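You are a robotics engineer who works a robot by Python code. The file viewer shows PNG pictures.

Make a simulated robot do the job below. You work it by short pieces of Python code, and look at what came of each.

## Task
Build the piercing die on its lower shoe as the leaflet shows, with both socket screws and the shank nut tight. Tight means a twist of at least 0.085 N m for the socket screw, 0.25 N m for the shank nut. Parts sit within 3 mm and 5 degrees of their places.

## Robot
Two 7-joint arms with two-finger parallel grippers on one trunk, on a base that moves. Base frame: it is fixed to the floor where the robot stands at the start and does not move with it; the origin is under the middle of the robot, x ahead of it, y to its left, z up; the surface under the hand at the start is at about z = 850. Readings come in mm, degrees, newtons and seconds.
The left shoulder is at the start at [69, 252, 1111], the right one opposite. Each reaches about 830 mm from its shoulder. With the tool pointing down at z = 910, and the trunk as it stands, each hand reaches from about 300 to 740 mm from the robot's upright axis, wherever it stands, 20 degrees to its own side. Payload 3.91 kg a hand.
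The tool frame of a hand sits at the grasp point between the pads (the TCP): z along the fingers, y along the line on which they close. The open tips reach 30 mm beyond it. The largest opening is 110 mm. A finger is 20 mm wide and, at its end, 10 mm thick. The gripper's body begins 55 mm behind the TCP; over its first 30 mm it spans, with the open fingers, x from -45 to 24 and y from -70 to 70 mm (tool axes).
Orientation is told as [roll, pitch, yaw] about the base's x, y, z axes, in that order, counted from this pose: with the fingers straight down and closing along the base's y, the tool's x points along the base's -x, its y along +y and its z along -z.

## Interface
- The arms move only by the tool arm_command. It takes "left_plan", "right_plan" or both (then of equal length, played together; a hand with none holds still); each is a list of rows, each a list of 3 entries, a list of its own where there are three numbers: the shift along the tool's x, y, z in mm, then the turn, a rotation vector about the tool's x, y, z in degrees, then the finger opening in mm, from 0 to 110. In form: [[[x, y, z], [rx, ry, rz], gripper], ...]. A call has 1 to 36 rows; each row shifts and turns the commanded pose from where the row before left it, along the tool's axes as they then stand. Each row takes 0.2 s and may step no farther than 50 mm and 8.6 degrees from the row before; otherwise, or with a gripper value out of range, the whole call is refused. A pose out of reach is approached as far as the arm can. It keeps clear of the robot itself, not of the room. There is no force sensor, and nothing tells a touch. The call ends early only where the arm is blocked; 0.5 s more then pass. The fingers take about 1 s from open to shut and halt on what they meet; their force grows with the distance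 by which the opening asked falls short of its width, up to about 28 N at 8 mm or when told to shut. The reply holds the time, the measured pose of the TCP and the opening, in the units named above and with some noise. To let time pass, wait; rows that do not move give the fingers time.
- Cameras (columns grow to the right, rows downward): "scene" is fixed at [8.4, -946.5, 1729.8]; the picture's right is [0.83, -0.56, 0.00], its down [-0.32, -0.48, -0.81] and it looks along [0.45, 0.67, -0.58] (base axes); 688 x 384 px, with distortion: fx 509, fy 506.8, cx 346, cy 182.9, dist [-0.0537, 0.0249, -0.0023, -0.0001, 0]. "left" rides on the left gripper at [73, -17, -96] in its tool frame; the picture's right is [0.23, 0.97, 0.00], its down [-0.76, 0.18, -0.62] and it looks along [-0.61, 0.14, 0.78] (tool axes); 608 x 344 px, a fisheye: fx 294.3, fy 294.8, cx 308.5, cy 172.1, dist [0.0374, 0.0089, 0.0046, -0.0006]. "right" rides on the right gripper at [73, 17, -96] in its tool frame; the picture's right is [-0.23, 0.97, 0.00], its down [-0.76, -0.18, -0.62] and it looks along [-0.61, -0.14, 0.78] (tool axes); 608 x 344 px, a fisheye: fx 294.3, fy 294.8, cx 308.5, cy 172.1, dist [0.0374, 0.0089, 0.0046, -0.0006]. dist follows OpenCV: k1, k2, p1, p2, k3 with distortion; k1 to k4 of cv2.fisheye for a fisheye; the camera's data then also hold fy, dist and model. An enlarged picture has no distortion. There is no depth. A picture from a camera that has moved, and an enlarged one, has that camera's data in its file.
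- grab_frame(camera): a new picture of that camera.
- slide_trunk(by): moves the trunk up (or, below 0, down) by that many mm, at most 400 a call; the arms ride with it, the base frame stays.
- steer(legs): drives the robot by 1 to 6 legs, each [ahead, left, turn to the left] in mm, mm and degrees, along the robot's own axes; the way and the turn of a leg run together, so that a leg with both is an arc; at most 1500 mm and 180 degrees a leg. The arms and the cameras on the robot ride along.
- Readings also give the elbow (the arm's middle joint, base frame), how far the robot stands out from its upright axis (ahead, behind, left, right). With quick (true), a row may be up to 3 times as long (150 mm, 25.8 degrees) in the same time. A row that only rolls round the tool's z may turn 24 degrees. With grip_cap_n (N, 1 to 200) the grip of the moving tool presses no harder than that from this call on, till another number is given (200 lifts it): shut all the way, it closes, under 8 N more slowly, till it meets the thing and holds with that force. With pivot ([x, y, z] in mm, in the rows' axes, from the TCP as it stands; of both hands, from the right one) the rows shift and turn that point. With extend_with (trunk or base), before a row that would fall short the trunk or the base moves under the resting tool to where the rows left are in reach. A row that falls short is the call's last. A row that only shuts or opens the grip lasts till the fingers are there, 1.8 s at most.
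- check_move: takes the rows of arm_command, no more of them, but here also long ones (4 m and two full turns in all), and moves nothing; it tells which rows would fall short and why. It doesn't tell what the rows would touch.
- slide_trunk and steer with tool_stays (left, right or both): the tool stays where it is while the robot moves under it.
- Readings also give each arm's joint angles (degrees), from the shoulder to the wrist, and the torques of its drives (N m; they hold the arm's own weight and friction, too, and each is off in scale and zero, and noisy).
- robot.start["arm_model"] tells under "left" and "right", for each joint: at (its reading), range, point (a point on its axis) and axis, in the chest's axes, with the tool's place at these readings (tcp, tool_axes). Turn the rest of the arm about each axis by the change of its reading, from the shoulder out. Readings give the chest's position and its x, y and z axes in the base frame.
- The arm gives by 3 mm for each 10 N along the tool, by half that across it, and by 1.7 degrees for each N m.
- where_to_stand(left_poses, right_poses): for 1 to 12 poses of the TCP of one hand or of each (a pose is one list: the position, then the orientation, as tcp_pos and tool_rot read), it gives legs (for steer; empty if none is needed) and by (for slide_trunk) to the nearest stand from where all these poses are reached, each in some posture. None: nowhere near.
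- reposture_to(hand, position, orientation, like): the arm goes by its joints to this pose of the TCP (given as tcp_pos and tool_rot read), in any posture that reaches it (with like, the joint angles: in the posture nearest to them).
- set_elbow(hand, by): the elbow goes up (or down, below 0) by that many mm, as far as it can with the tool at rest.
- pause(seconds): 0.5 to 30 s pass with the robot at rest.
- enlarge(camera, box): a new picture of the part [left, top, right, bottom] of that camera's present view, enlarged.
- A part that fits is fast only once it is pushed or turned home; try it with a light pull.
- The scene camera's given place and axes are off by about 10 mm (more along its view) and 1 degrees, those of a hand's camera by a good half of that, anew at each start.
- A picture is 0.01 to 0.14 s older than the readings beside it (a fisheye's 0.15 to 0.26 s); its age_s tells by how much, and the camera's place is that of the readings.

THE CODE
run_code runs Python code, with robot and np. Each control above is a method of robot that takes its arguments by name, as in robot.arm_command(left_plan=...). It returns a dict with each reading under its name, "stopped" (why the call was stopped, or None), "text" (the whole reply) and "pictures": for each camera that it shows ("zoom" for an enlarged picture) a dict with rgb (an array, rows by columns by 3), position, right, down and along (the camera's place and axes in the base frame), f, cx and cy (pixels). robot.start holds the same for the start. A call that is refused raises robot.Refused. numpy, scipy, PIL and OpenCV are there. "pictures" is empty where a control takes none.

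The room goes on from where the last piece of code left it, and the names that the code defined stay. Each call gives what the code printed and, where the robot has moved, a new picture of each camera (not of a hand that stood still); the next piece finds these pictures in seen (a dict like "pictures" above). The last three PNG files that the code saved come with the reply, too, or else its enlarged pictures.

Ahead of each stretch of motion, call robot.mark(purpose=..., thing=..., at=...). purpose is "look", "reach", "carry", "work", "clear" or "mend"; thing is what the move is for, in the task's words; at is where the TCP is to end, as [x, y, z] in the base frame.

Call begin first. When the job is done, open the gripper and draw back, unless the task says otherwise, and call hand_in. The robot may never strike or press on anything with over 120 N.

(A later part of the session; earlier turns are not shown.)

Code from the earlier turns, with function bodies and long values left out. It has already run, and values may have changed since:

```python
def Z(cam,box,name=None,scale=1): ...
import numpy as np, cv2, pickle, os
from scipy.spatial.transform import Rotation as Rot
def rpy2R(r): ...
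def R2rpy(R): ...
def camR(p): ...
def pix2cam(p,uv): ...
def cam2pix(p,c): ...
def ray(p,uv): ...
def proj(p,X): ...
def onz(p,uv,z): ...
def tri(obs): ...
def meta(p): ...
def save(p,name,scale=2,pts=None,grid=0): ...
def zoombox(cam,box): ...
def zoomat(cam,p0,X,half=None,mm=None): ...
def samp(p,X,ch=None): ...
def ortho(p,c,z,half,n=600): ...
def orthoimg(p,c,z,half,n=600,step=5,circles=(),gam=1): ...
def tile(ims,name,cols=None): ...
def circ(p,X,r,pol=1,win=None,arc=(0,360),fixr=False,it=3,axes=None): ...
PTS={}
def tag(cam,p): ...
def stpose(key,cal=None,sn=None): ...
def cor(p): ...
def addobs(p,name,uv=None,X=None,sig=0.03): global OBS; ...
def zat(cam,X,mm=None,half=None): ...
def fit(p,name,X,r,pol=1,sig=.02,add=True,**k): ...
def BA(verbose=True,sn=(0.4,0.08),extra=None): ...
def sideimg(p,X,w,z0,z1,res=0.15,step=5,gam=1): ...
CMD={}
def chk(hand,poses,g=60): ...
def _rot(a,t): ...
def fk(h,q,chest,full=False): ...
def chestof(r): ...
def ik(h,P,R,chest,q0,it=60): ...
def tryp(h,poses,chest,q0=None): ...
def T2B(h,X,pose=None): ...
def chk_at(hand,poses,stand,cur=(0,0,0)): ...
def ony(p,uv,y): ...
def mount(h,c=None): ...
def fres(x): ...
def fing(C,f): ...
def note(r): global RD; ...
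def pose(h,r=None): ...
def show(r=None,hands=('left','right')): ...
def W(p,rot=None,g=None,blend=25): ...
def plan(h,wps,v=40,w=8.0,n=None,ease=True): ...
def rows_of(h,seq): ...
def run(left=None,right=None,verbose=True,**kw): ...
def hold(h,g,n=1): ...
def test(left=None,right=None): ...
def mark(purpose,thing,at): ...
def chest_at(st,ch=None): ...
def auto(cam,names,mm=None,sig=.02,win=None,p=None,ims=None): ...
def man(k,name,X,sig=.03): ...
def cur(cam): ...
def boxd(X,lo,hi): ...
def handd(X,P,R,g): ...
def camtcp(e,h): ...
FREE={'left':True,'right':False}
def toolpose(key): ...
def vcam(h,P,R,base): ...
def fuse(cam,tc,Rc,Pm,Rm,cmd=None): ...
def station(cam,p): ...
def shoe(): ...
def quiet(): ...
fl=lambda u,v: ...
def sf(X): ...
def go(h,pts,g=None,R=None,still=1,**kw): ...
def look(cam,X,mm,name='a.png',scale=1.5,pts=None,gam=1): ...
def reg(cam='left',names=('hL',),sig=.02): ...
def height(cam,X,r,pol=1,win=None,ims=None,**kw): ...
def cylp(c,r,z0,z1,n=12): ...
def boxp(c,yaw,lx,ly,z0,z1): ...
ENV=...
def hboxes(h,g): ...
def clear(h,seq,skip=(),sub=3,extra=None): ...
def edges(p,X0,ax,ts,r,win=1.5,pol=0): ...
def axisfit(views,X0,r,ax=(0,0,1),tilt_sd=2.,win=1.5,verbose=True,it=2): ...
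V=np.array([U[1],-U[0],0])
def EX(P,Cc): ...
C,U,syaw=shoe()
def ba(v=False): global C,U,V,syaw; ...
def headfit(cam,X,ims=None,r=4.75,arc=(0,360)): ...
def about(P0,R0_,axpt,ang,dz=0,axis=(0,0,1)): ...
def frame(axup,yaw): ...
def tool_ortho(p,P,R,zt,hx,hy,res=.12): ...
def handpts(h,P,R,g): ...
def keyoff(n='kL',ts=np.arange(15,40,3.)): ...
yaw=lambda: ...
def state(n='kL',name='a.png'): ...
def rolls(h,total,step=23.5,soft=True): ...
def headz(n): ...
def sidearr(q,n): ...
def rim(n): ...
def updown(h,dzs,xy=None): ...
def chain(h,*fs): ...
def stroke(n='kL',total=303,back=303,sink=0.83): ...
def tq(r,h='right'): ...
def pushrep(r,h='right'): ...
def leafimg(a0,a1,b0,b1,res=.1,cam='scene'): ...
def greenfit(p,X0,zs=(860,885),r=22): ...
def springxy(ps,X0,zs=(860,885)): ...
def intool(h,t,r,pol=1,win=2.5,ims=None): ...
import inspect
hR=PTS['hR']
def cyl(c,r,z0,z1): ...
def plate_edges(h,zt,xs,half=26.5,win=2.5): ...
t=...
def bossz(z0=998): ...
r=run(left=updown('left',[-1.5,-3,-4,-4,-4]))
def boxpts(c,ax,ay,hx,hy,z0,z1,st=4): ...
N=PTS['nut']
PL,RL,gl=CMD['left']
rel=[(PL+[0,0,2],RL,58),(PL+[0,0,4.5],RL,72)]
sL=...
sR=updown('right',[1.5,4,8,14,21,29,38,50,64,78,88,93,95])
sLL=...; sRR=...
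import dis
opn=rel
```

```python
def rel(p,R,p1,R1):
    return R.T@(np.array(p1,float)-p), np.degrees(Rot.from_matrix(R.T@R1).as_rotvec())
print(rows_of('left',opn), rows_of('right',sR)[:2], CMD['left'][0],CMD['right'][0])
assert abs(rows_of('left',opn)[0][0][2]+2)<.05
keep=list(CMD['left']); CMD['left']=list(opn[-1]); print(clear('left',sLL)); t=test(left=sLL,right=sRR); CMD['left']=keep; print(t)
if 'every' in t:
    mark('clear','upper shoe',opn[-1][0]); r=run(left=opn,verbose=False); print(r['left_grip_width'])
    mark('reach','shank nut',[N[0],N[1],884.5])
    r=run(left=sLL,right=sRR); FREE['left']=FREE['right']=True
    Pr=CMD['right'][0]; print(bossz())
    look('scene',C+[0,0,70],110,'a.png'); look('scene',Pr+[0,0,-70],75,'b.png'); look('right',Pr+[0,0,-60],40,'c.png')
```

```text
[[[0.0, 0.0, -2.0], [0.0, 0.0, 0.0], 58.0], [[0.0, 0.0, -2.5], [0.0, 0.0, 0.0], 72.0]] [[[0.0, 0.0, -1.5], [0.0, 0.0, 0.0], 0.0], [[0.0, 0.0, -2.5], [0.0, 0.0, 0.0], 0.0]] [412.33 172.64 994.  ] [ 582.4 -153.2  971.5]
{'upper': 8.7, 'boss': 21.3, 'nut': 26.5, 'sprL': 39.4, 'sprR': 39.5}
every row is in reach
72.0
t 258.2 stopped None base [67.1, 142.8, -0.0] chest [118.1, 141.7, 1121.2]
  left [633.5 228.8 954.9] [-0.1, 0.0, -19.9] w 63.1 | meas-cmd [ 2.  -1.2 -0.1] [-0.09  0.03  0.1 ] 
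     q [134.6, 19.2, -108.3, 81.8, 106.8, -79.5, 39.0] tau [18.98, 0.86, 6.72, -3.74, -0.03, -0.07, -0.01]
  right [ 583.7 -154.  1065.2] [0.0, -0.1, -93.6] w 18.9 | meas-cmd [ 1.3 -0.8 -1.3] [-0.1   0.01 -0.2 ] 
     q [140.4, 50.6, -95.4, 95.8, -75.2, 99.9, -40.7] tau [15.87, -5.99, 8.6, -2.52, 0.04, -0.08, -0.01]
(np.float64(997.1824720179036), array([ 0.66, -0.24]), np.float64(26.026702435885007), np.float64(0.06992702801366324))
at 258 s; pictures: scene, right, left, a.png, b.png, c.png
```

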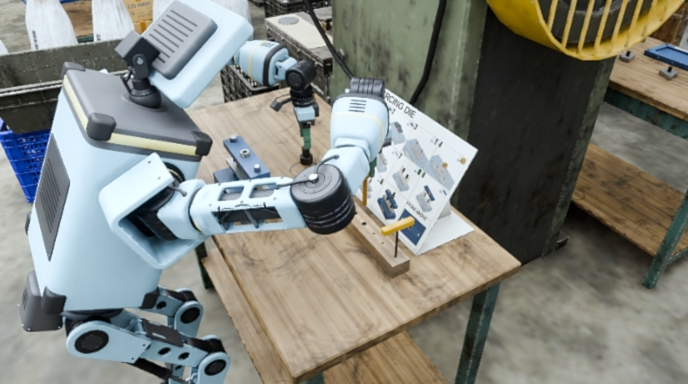

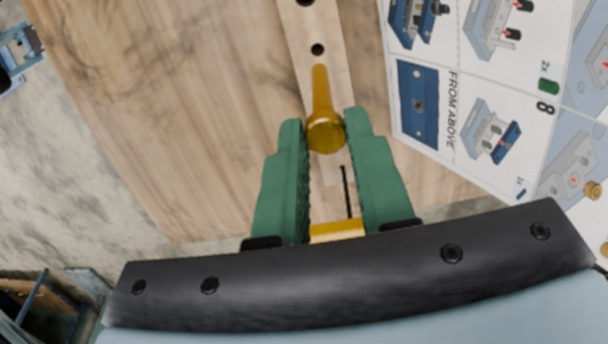

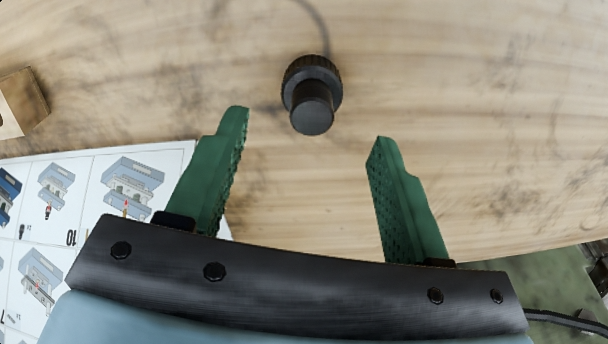

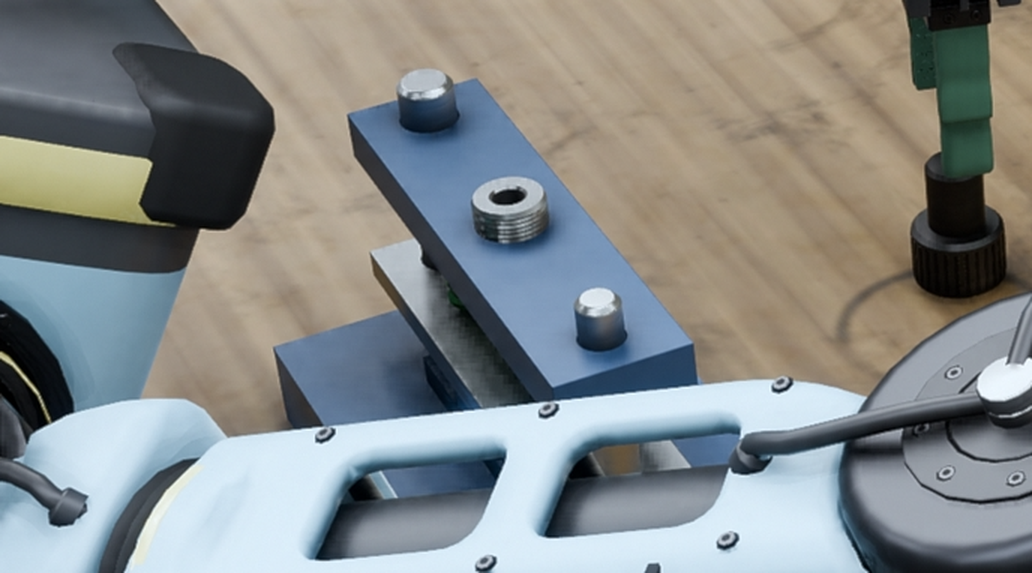

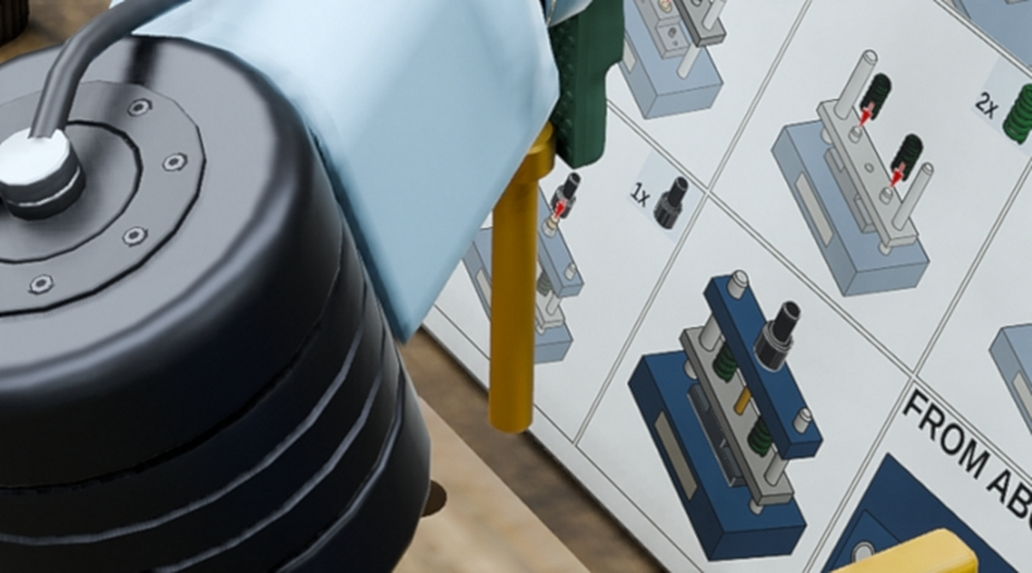

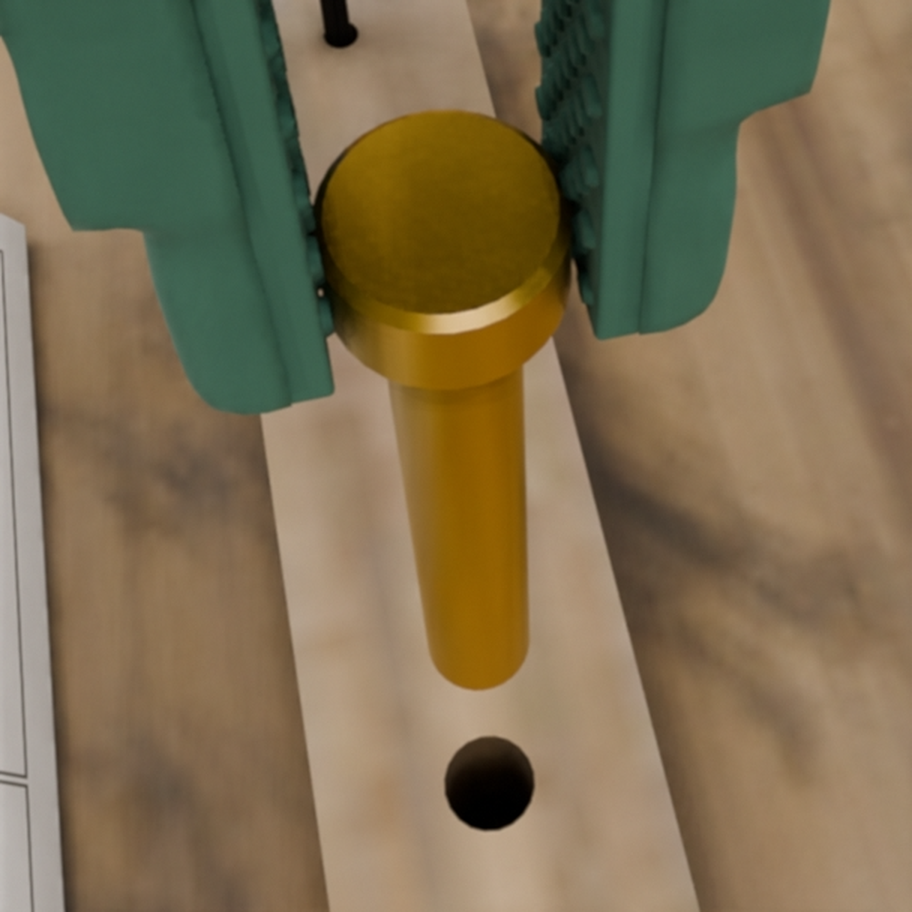

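```python
ims=[]
Pr=CMD['right'][0]
q=cor(zat('right',Pr+[0,0,-65],mm=38)); P,R=toolpose(q['key']); qs=cor(zat('scene',Pr+[0,0,-72],mm=50))
X,ax=axisfit([(q,np.arange(-104,-62,3)),(qs,np.arange(-108,-48,3))],P,6.); print('tool',P,R2rpy(R),'axis',X,np.degrees(ax[:2]))
for t in (21,115): print(t,R.T@(X-ax*t-P))
ims.append(sideimg(qs,X-ax*110,15,P[2]-130,P[2]-100,res=30/400))
ims.append(sideimg(q,X-ax*110,15,P[2]-145,P[2]-115,res=30/400))
Xh=X-ax*21; ims.append(orthoimg(q,Xh,Xh[2],15,n=400,circles=[(Xh[0],Xh[1],9.9),(Xh[0],Xh[1],9)]))
for L in (114,116):
    Xh=X-ax*L; ims.append(orthoimg(q,Xh,Xh[2],12,n=400,circles=[(Xh[0],Xh[1],6)]))
ql=cor(zat('left',N+[0,0,-22],mm=38)); Pl,Rl=toolpose(ql['key']); print('left',Pl-CMD['left'][0],R2rpy(Rl))
Y,rr,e=circ(ql,N,11,0,win=1); print('nut top',Y,2*rr,e); ims.append(orthoimg(ql,Y,Y[2],24,n=400,circles=[(Y[0],Y[1],rr)]))
ims.append(orthoimg(ql,Y,873,24,n=400,circles=[(Y[0],Y[1],20),(Y[0],Y[1],12.5)]))
qs=cor(zat('scene',N+[0,0,-28],mm=45)); ims.append(sideimg(qs,N,35,835,905,res=70/400))
qs=cor(zat('scene',C+[0,0,108],mm=30)); ims.append(sideimg(qs,C,20,970,1010,res=40/400,step=2))
tile(ims,'a.png',cols=3)
```

```text
right n 14 of 14 width 11.84 off [ 0.02  0.02  0.01  0.   -0.    0.02  0.02  0.01  0.01 -0.01 -0.01  0.01  0.01  0.01]
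   scene n 19 of 20 width 11.69 off [ 0.1  -0.1  -0.07 -0.03  0.    0.04  0.06  0.13  0.13  0.1   0.01 -0.07  0.09 -0.07 -0.02  0.03  0.07  0.1  -0.05]
tool [ 582.95 -153.41 1066.08] [ -0.02  -0.   -93.51] axis [ 583.13 -151.05 1066.08] [0.04 0.36]
21 [ 2.23  0.04 21.  ]
115 [  1.63   0.05 115.  ]
left [ 0.56 -0.29 -0.03] [ -0.07  -0.05 -19.92]
nut top [632.21 229.93 905.6 ] 22.349105992808013 0.09600792724383034
at 258 s; pictures: a.png
```

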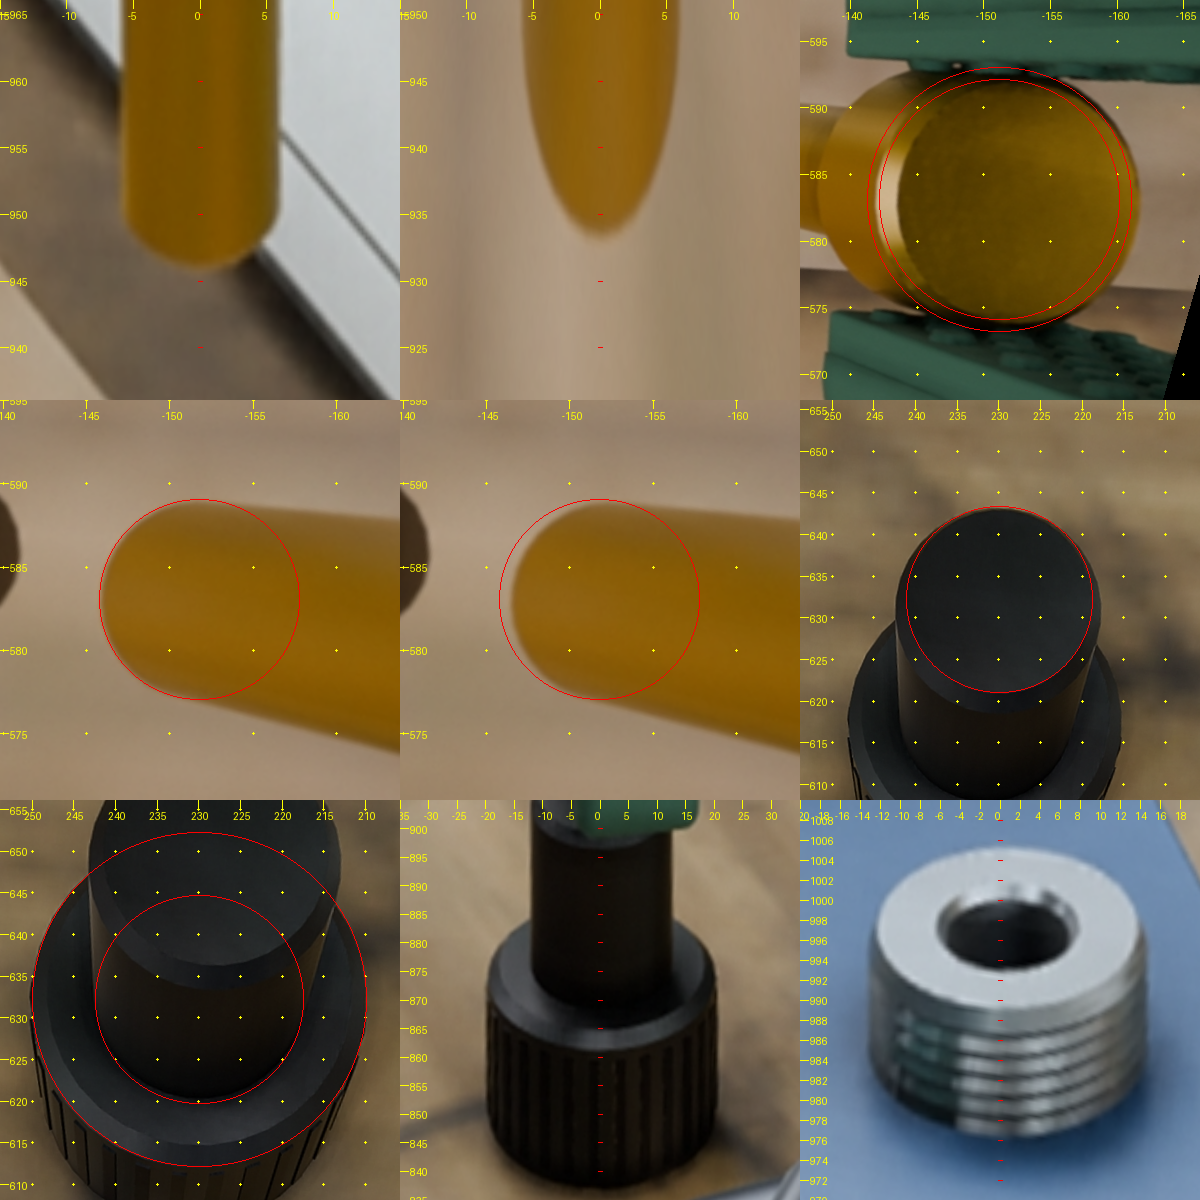

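```python
BO=C+.5*V; BO[2]=998.
PR,RR,gr=CMD['right']; TIP=np.array([1.05,.05,115.3])
T=BO+[0,0,4.5]-RR@TIP-[.7,0,0]
sR=plan('right',[W([560,-110,1125],RR,0,blend=50),W([450,120,1148],RR,0,blend=50),W([T[0],T[1],1140],RR,0,blend=14),W(T,RR,0)],v=36)
PUN=[([-5,-6,21],[7,6,115.3])]
print(T,len(sR),clear('right',[(a,b,19) for a,b,c in sR],extra=PUN)); print([np.round(s[0]).tolist() for s in sR])
PL,RL,gl=CMD['left']; TL=np.array([631.6,230.2,884.5])
sL=plan('left',[W([TL[0],TL[1],925],RL,60,blend=10),W(TL,RL,56)],n=8); print(clear('left',sL))
n=len(sR)+3; sRR=sR+[sR[-1]]*3; sLL=sL+[sL[-1]]*(n-len(sL))
t=test(left=sLL,right=sRR); print(t)
if 'every' in t:
    mark('carry','punch',[T[0],T[1],1029])
    r=run(left=sLL,right=sRR)
    look('right',BO+[0,0,5],25,'a.png'); look('scene',BO+[0,0,10],60,'b.png'); look('left',N+[0,0,-25],45,'c.png')
```

```text
[ 411.72  171.65 1117.8 ] 13 {'boss': 7.0, 'upper': 17.5}
[[578.0, -144.0, 1079.0], [567.0, -123.0, 1106.0], [553.0, -95.0, 1123.0], [538.0, -63.0, 1130.0], [522.0, -31.0, 1133.0], [507.0, 1.0, 1136.0], [492.0, 33.0, 1139.0], [476.0, 65.0, 1143.0], [460.0, 97.0, 1145.0], [443.0, 128.0, 1146.0], [422.0, 158.0, 1142.0], [412.0, 172.0, 1129.0], [412.0, 172.0, 1118.0]]
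{'nut': 7.4}
every row is in reach
t 261.9 stopped None base [67.1, 142.8, -0.0] chest [118.1, 141.7, 1120.1]
  left [633.1 230.5 884.1] [0.0, 0.1, -19.8] w 55.9 | meas-cmd [ 1.5  0.3 -0.4] [0.03 0.09 0.2 ] 
     q [128.7, 18.4, -111.3, 81.5, 102.3, -73.6, 40.0] tau [18.87, 0.83, 6.73, -3.23, -0.03, -0.09, -0.01]
  right [ 413.3  172.2 1116.2] [0.0, -0.1, -93.6] w 18.9 | meas-cmd [ 1.58  0.55 -1.6 ] [-0.1   0.01 -0.2 ] 
     q [146.9, 9.0, -82.9, 103.8, -60.4, 93.9, 11.0] tau [13.99, 0.05, 7.88, -4.32, 0.08, 0.03, 0.0]
at 262 s; pictures: scene, right, left, a.png, b.png, c.png
```

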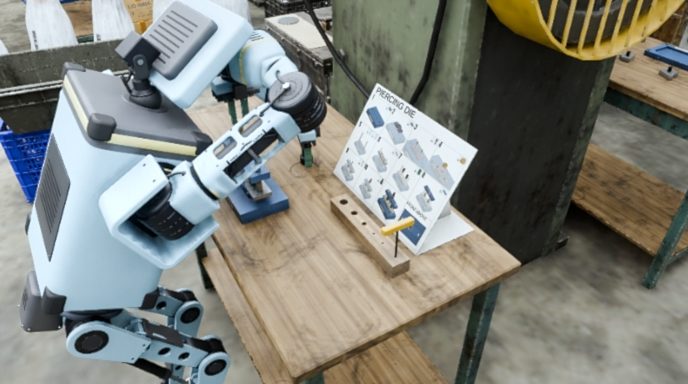

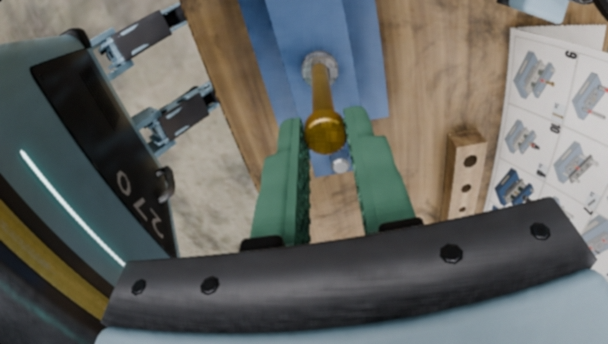

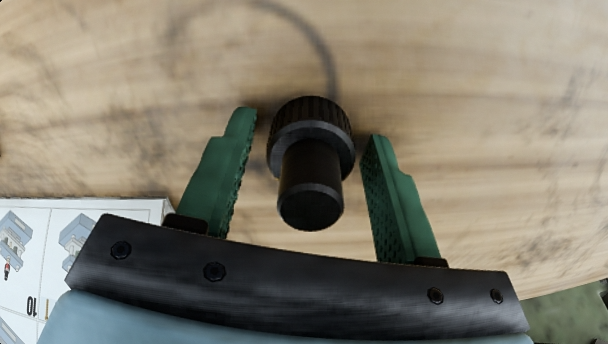

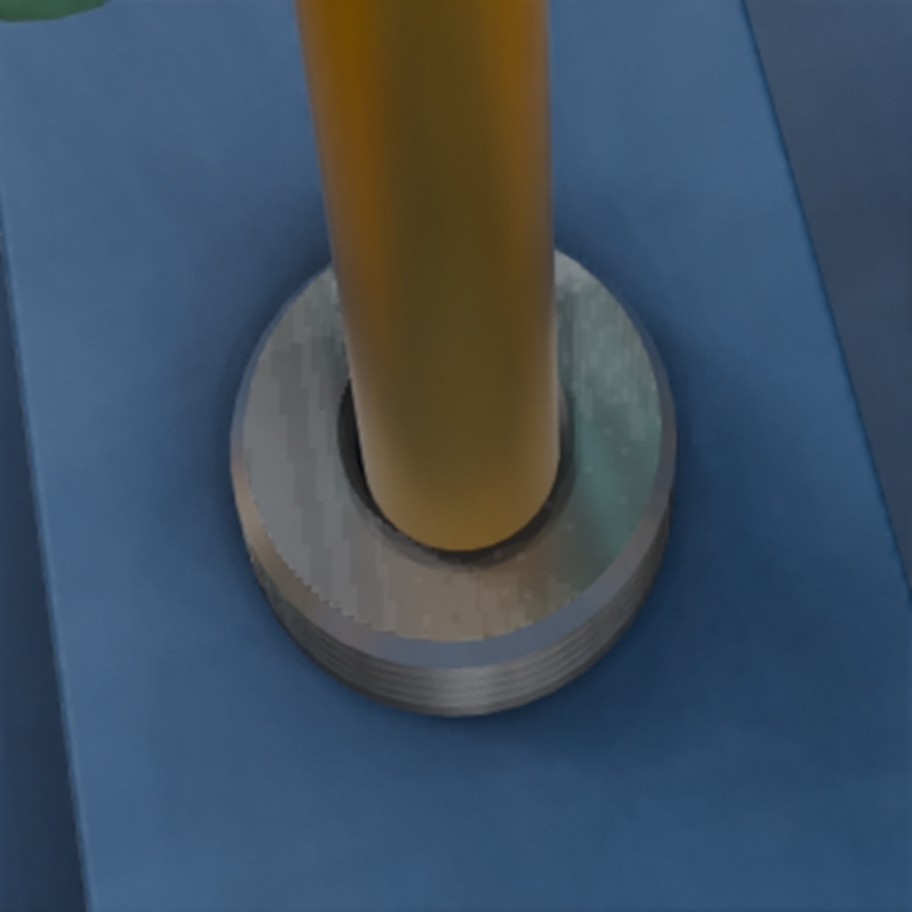

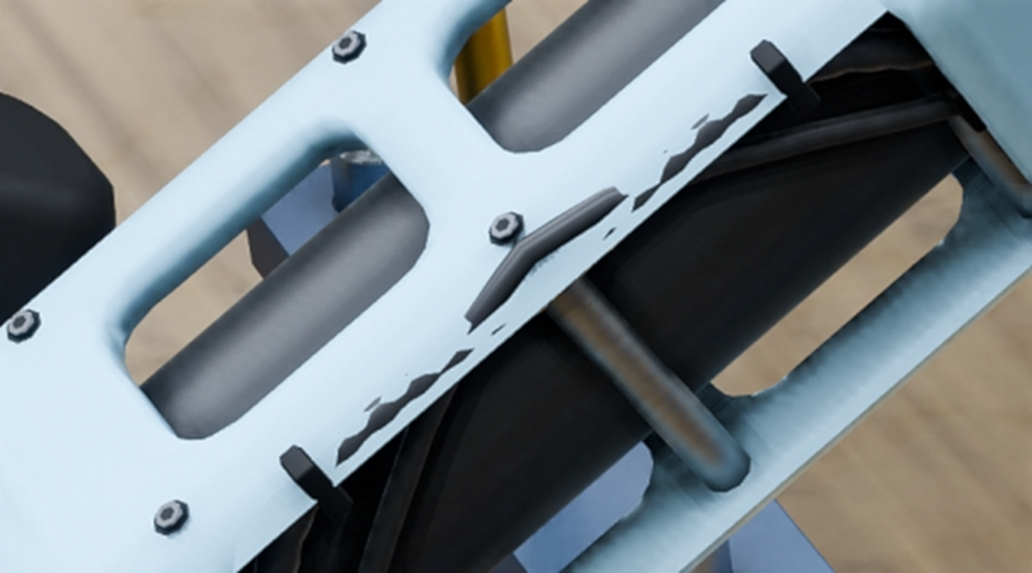

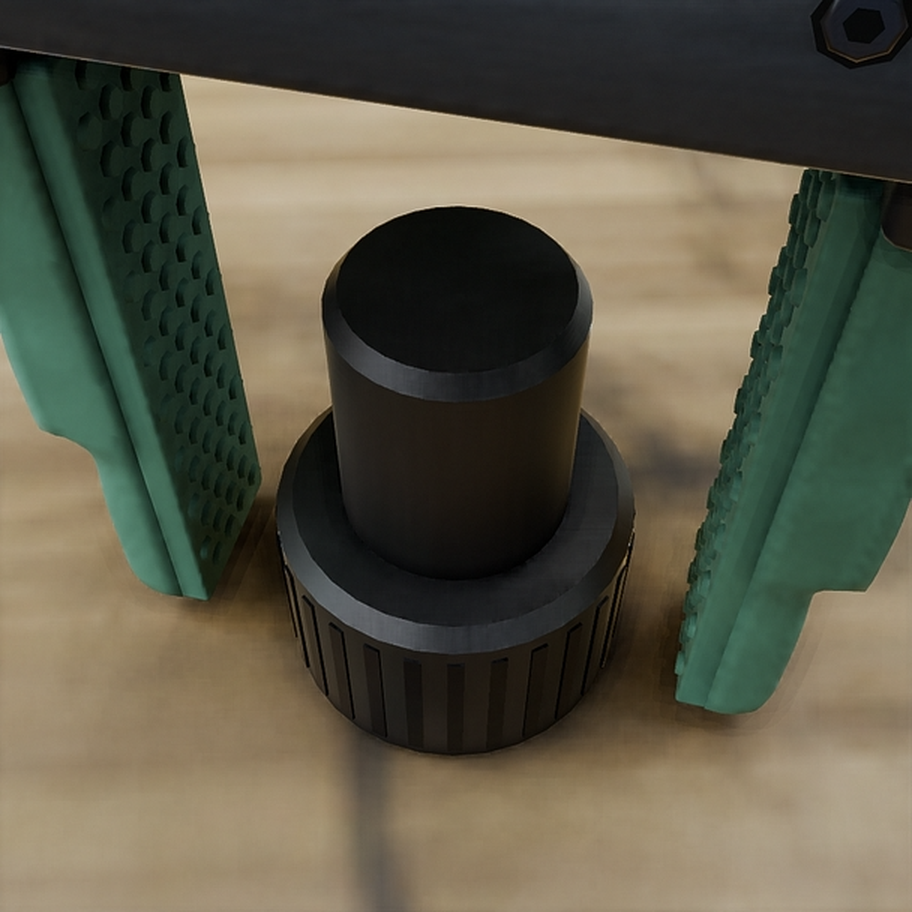

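```python
ims=[]
q=cor(zat('right',BO,mm=20)); P,R=toolpose(q['key']); print('tool',P,P-CMD['right'][0],R2rpy(R))
o=q['position']
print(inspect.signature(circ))
X,rr,e=circ(q,BO,12.9,0,win=.8,arc=(-30,210)); print('boss',sf(X),2*rr,e); ims.append(orthoimg(q,X,998,17,n=450,circles=[(X[0],X[1],rr),(X[0],X[1],7.05)])); XB=X
Xt=P+R@TIP; Y,rr,e=circ(q,Xt,5.95,0,win=1,arc=(10,170),fixr=True); print('tip in tool',R.T@(Y-P),e,'world',sf(Y)); ims.append(orthoimg(q,Y,Y[2],12,n=450,circles=[(Y[0],Y[1],5.95)]))
Xp=np.r_[hR[:2],1003.5]; q=cor(zat('right',Xp,mm=16)); X,rr,e=circ(q,Xp,5.8,0,win=1.5); print('post',sf(X),2*rr,e); ims.append(orthoimg(q,X,1003.5,12,n=450,circles=[(X[0],X[1],rr)]))
tile(ims,'a.png',cols=3)
print('per mm of height: boss',(XB-o)@U/(XB-o)[2],'post',(X-o)@U/(X-o)[2])
ims=[]; print('nut',intool('left',(0,0,-21.3),11.1,0,win=1.2,ims=ims)); print(intool('left',(0,0,10.5),20,0,win=1.2,ims=ims)); tile(ims,'b.png')
```

```text
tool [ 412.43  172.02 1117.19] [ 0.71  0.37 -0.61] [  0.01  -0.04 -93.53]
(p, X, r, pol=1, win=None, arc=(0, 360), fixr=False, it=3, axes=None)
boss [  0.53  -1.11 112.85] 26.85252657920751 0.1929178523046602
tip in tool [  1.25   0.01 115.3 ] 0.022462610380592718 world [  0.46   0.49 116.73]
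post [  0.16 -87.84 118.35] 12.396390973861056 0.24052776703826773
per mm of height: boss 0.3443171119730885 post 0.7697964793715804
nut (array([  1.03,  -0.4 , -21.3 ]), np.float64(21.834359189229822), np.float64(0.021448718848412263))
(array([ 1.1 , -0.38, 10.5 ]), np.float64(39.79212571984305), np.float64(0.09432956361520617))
at 262 s; pictures: a.png, b.png
```

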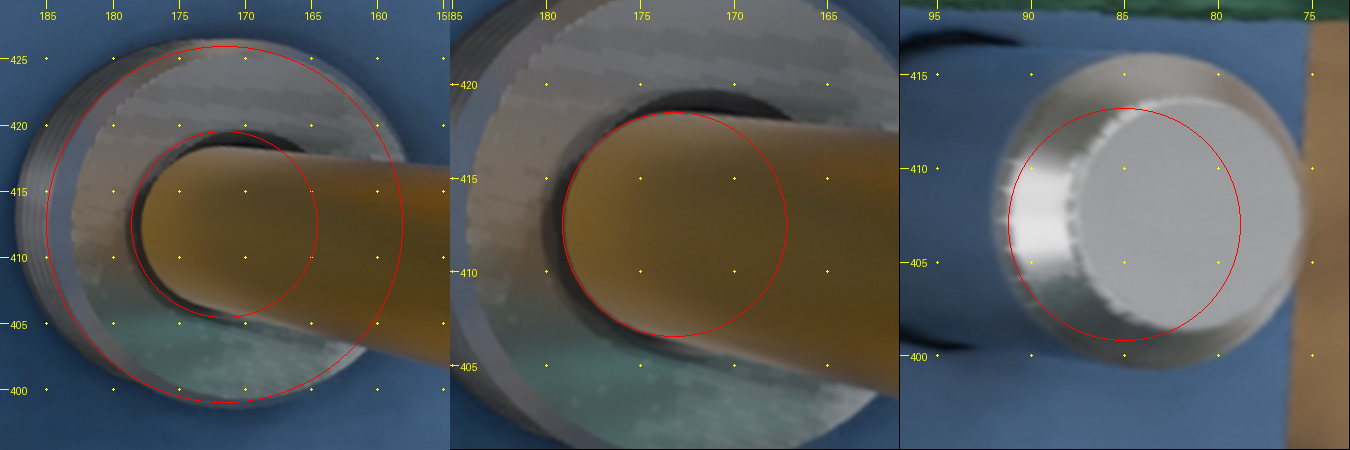

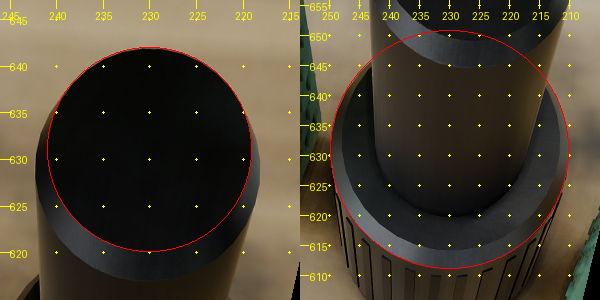

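```python
ims=[]
q=cor(zat('right',BO,mm=20)); P,R=toolpose(q['key']); o=q['position']
X,rr,e=circ(q,np.array([412.7,170.1,998]),13.05,0,win=.5,arc=(-35,215)); print('boss top',sf(X),2*rr,e); ims.append(orthoimg(q,X,998,17,n=600,circles=[(X[0],X[1],rr),(X[0],X[1],7.05)],gam=.8)); XB=X
X2,r2,e=circ(q,np.array([412.6,169.7,985]),14,0,win=.8,arc=(30,150),fixr=True); print('boss foot',sf(X2),e); ims.append(orthoimg(q,X2,985,19,n=600,circles=[(X2[0],X2[1],14)]))
Xp=np.array([407.6,81.7,1003.5]); q2=cor(zat('right',Xp,mm=16)); X,rr,e=circ(q2,Xp,6.1,0,win=.7); print('post',sf(X),2*rr,e)
tile(ims,'a.png',cols=2)
# width of the upper shoe and its end, seen on z=985
for nm,X0,dr,al in [('edge+',C+27*V+20*U,V,U),('edge-',C-27*V+20*U,V,U),('end',C-106*U+0*V+[0,0,0],U,V)]:
    X0=np.r_[X0[:2],985.]
    if nm=='end': X0=X0+10*V
    qq=cor(zat('right',X0,mm=14)); ss=np.arange(-6,6,.04); aa=np.arange(-4,4,.25)
    I=samp(qq,X0+aa[:,None,None]*al+ss[None,:,None]*dr).astype(float).mean(0)
    from scipy.ndimage import gaussian_filter1d as gf
    d=np.linalg.norm(gf(I,4,axis=0,order=1),axis=1); print(nm,ss[np.argmax(d)])
for h in (0,1,2,3):
    t=(XB[2]+h-o[2])/(XB[2]-o[2]); Z=o+(XB-o)*t; print(h,'boss in tool',R.T@(Z-P))
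qs=cor(zat('scene',P+[0,0,-75],mm=50)); tile([sideimg(qs,P+R@TIP,25,1000,1100,res=.15)],'b.png')
```

```text
boss top [  0.55  -2.6  112.85] 26.182386690257104 0.03257223437960288
boss foot [ 0.53 -2.96 99.85] 0.21135990551166906
post [  0.96 -90.93 118.35] 12.48735749766678 0.05307064560077768
edge+ 0.6400000000000059
edge- 0.5200000000000058
end -5.8
0 boss in tool [ -1.84   0.1  119.19]
1 boss in tool [ -1.49   0.14 118.19]
2 boss in tool [ -1.14   0.18 117.19]
3 boss in tool [ -0.79   0.21 116.19]
at 262 s; pictures: a.png, b.png
```

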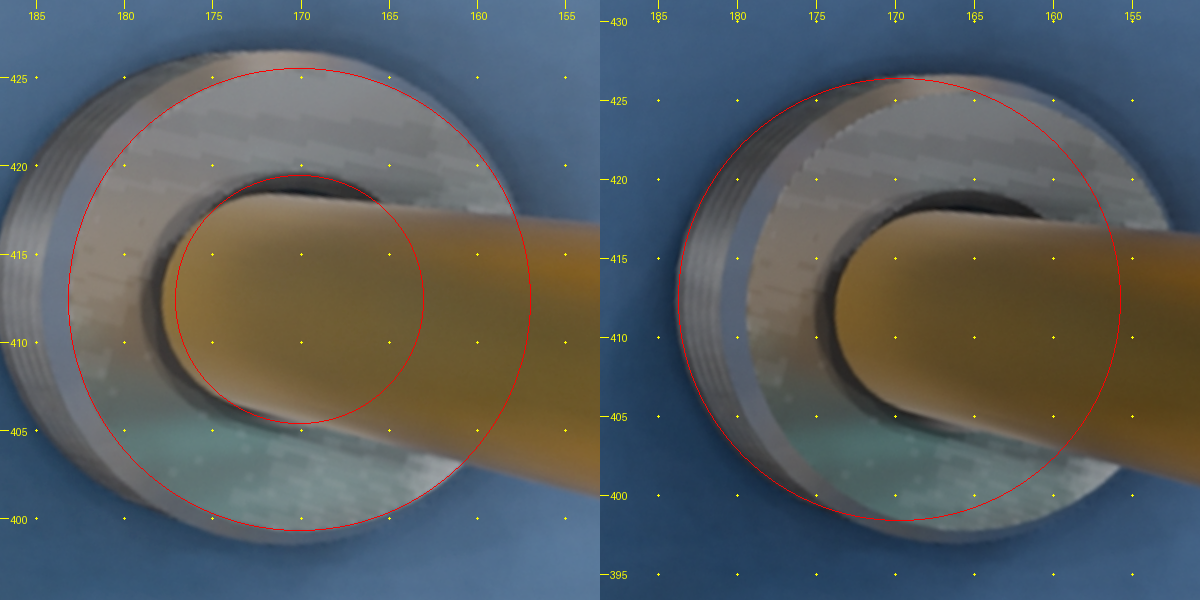

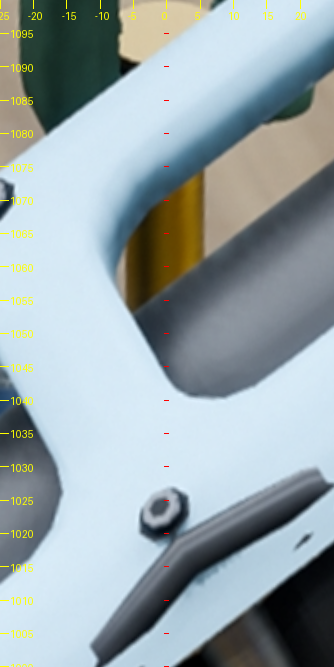

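```python
FREE['left']=FREE['right']=False
P,R,g=CMD['right']; Pn=P+R@np.array([-2.6,.15,0])
sR=[(P+(Pn-P)*.6,R,g)]+[(Pn,R,g)]*5
Pl,Rl,gl=CMD['left']; Pm=Pl+Rl@np.array([.8,-.4,0])
sL=[(Pm,Rl,50),(Pm,Rl,44),(Pm,Rl,36),(Pm,Rl,0),(Pm,Rl,0),(Pm,Rl,0)]
r=run(left=sL,right=sR)
def tipboss(g0):
    p0=tag('right',robot.grab_frame(camera='right')['pictures']['right']); P,R=toolpose(p0['key'])
    X0=P+R@np.array(g0); q=cor(zat('right',X0,mm=20))
    X,rr,e=circ(q,X0,13.05,0,win=.6,arc=(-35,215)); print('boss in tool',R.T@(X-P),2*rr,e)
    Y,r2,e=circ(q,P+R@np.array([1.25,0,115.3]),5.95,0,win=.6,arc=(10,170),fixr=True); print('tip',R.T@(Y-P),e)
    tile([orthoimg(q,X,X[2],17,n=600,circles=[(X[0],X[1],rr),(X[0],X[1],7.05)],gam=.8)],'a.png')
tipboss((1.1,0,118.2))
ims=[]; print('nut',intool('left',(0.2,0,-21.3),10.95,0,win=1.,ims=ims)); print(intool('left',(0.2,0,10.5),20,0,win=1.,ims=ims)); tile(ims,'b.png')
```

```text
t 263.4 stopped None base [67.1, 142.8, -0.0] chest [118.0, 141.7, 1120.1]
  left [632.1 230.6 884.8] [-0.1, 0.1, -19.8] w 39.4 | meas-cmd [1.39 0.5  0.3 ] [-0.06  0.13  0.2 ] 
     q [128.8, 18.6, -111.3, 81.8, 102.2, -73.5, 40.1] tau [18.89, 0.58, 6.81, -3.47, 0.07, -0.14, -0.08]
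  right [ 413.9  168.5 1115.4] [0.0, -0.1, -93.6] w 18.9 | meas-cmd [ 2.18 -0.54 -2.4 ] [-0.1   0.01 -0.2 ] 
     q [146.8, 9.4, -82.8, 104.2, -60.4, 94.0, 10.9] tau [14.42, 0.28, 7.9, -4.79, 0.13, -0.01, 0.03]
boss in tool [  1.2   -0.56 118.2 ] 26.55150947368541 0.1342608637456948
tip [  1.27   0.01 115.3 ] 0.031348511082352815
nut (array([ -0.01,  -0.16, -21.3 ]), np.float64(21.900801666754536), np.float64(0.022457422925051596))
(array([ 0.25, -0.14, 10.5 ]), np.float64(39.71902508685779), np.float64(0.09322075682004893))
at 263 s; pictures: scene, left, a.png, b.png
```

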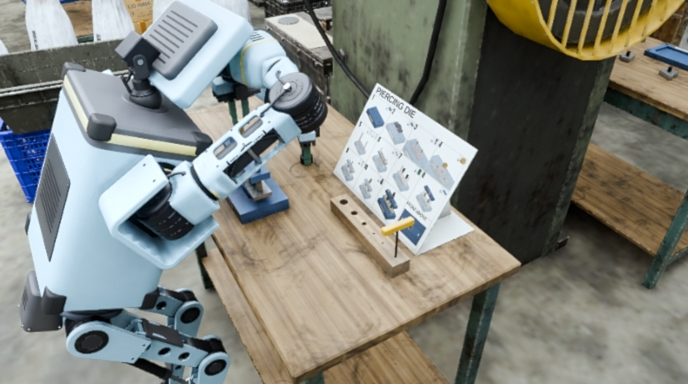

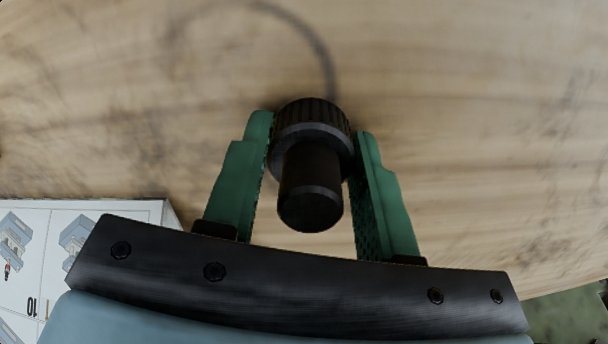

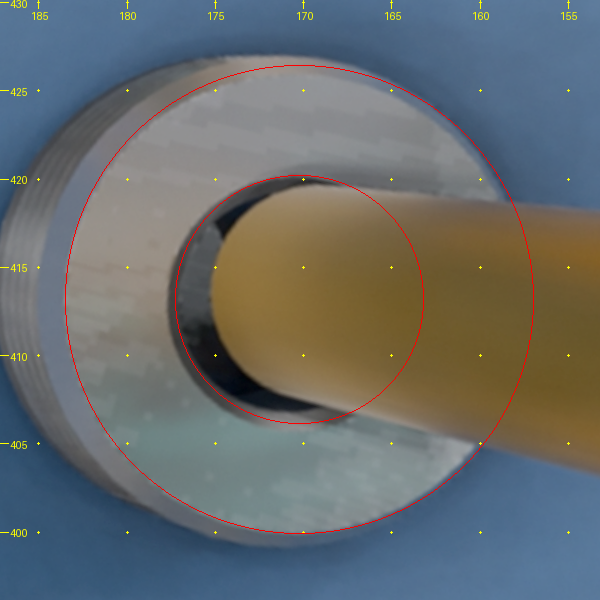

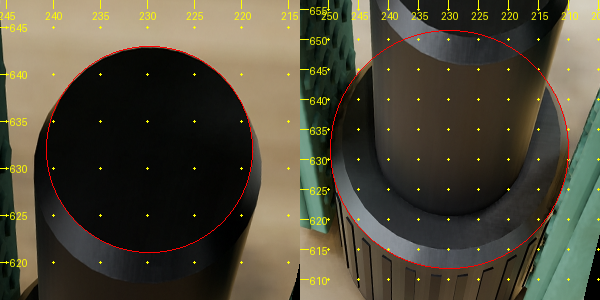

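```python
P,R,g=CMD['right']; Pn=P+R@np.array([.15,-.5,0])
mark('carry','punch',[Pn[0],Pn[1],1030])
r=run(right=[(Pn+[0,0,d],R,g) for d in (-.5,-1.5,-3,-4.5,-6,-8,-8,-8,-8)]); pushrep(r)
print('head',intool('right',(1.1,0,21),9,0,win=.6))
p0=tag('right',robot.grab_frame(camera='right')['pictures']['right']); P,R=toolpose(p0['key']); X0=P+R@np.array([1.3,0,110.2])
q=cor(zat('right',X0,mm=20)); tile([orthoimg(q,X0,X0[2],17,n=600,circles=[(X0[0],X0[1],13),(X0[0],X0[1],7.05)],gam=.8)],'a.png')
```

```text
t 265.3 stopped None base [67.1, 142.8, -0.0] chest [118.0, 141.7, 1120.1]
  right [ 412.8  168.4 1108. ] [-0.1, 0.0, -93.6] w 18.9 | meas-cmd [ 1.57 -0.82 -1.8 ] [ 0.01  0.1  -0.2 ] 
     q [146.1, 9.5, -83.3, 105.1, -61.1, 93.2, 11.3] tau [14.71, -0.24, 8.17, -4.55, 0.1, 0.12, 0.0]
t 265.3 cmd z 1109.8 meas-cmd [ 1.57 -0.82 -1.8 ] tau [14.71, -0.24, 8.17, -4.55] w 18.9
head (array([ 0.71,  0.1 , 21.  ]), np.float64(18.392224176865298), np.float64(0.08461994593197453))
at 265 s; pictures: scene, right, a.png
```

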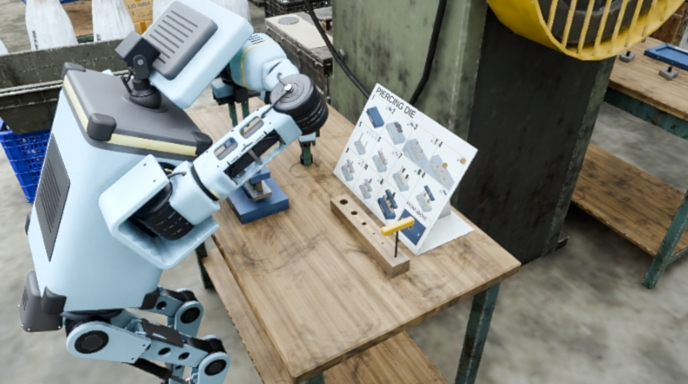

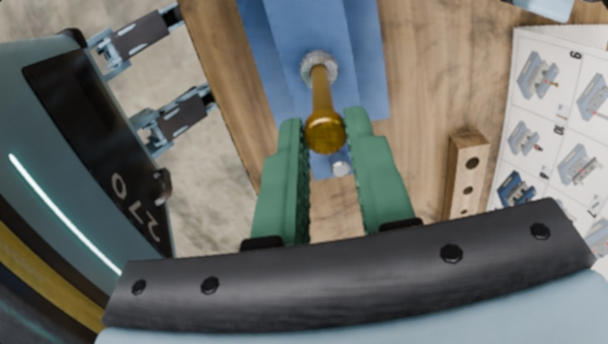

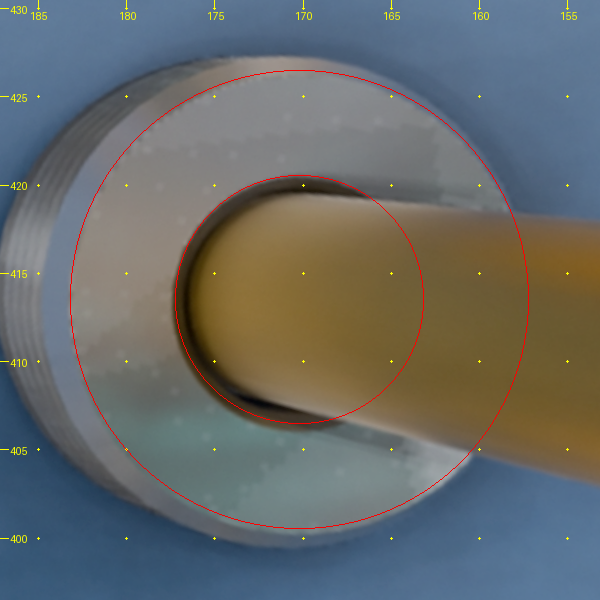

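```python
r=run(right=updown('right',[-2,-6,-12,-20,-29,-38,-47,-55,-62,-67,-70.5,-73,-75,-76,-76,-76,-76])); pushrep(r)
print('head',intool('right',(0.8,0,21),9.1,0,win=.6))
p0=tag('right',robot.grab_frame(camera='right')['pictures']['right']); P,R=toolpose(p0['key']); X0=P+R@np.array([1.,0,34.2])
q=cor(zat('right',X0,mm=24)); tile([orthoimg(q,X0,X0[2],20,n=600,circles=[(X0[0],X0[1],13)],gam=.8)],'a.png')
look('scene',C+[0,0,70],70,'b.png')
```

```text
t 268.8 stopped None base [67.1, 142.8, -0.0] chest [117.8, 141.9, 1120.1]
  right [ 414.2  169.6 1033. ] [-0.3, -0.1, -93.4] w 18.9 | meas-cmd [ 2.97  0.38 -0.8 ] [-0.08  0.31 -0.  ] 
     q [139.6, 9.6, -89.1, 111.2, -69.1, 86.8, 14.5] tau [14.33, 0.09, 7.53, -3.94, -0.2, 0.58, 0.02]
t 268.8 cmd z 1033.8 meas-cmd [ 2.97  0.38 -0.8 ] tau [14.33, 0.09, 7.53, -3.94] w 18.9
head (array([ 0.85, -0.06, 21.  ]), np.float64(17.983260287027257), np.float64(0.030835612072846352))
at 269 s; pictures: scene, right, a.png, b.png
```

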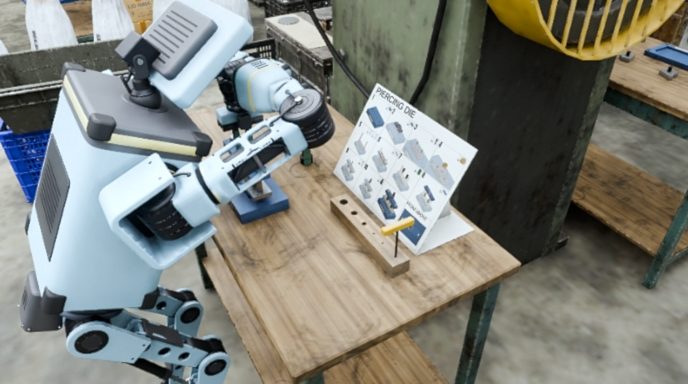

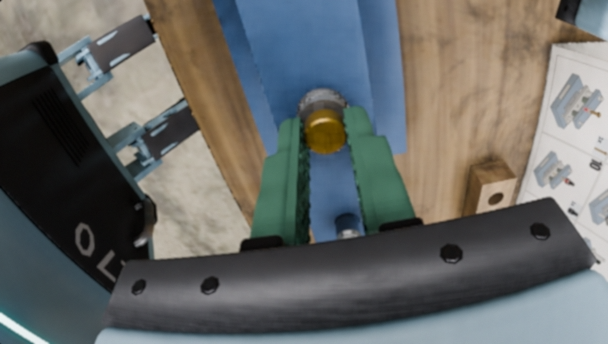

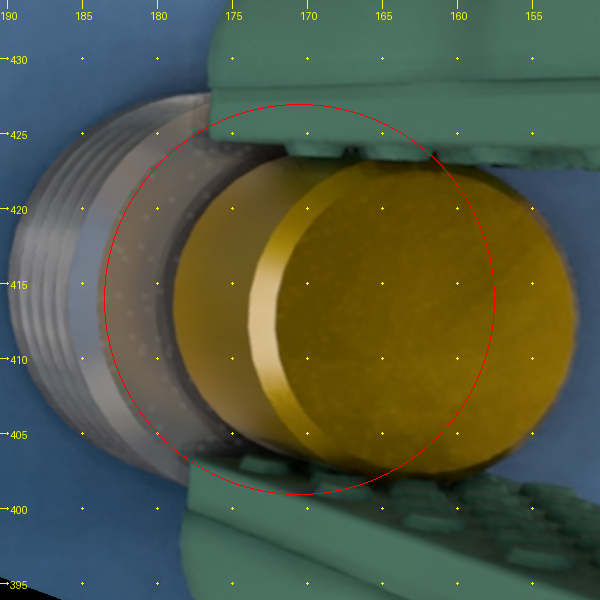

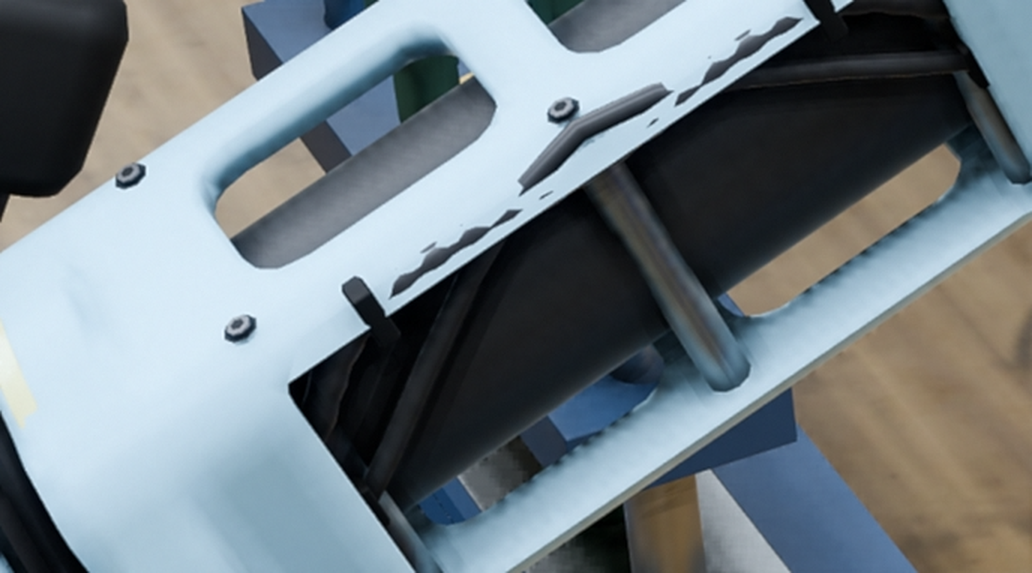

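```python
r=run(right=updown('right',[-1.5,-3,-4.2,-5,-5,-5,-5])); pushrep(r)
print('head',intool('right',(0.8,0,21),9.1,0,win=.6))
p0=tag('right',robot.grab_frame(camera='right')['pictures']['right']); P,R=toolpose(p0['key']); X0=P+R@np.array([.85,0,31.])
q=cor(zat('right',X0,mm=24)); tile([orthoimg(q,X0,X0[2],20,n=600,circles=[(X0[0],X0[1],13),(X0[0],X0[1],9.9)],gam=.8)],'a.png')
```

```text
t 270.3 stopped None base [67.1, 142.8, -0.0] chest [117.7, 142.0, 1120.1]
  right [ 413.4  169.2 1028.3] [0.0, 0.1, -93.6] w 18.9 | meas-cmd [ 2.17 -0.02 -0.5 ] [ 0.1  -0.01 -0.2 ] 
     q [139.4, 9.6, -89.3, 111.6, -69.7, 86.4, 14.7] tau [13.88, 0.17, 6.12, -2.91, 0.0, 0.68, 0.03]
t 270.3 cmd z 1028.8 meas-cmd [ 2.17 -0.02 -0.5 ] tau [13.88, 0.17, 6.12, -2.91] w 18.9
head (array([ 0.86, -0.05, 21.  ]), np.float64(17.991800220525576), np.float64(0.03567582988659801))
at 270 s; pictures: scene, right, a.png
```

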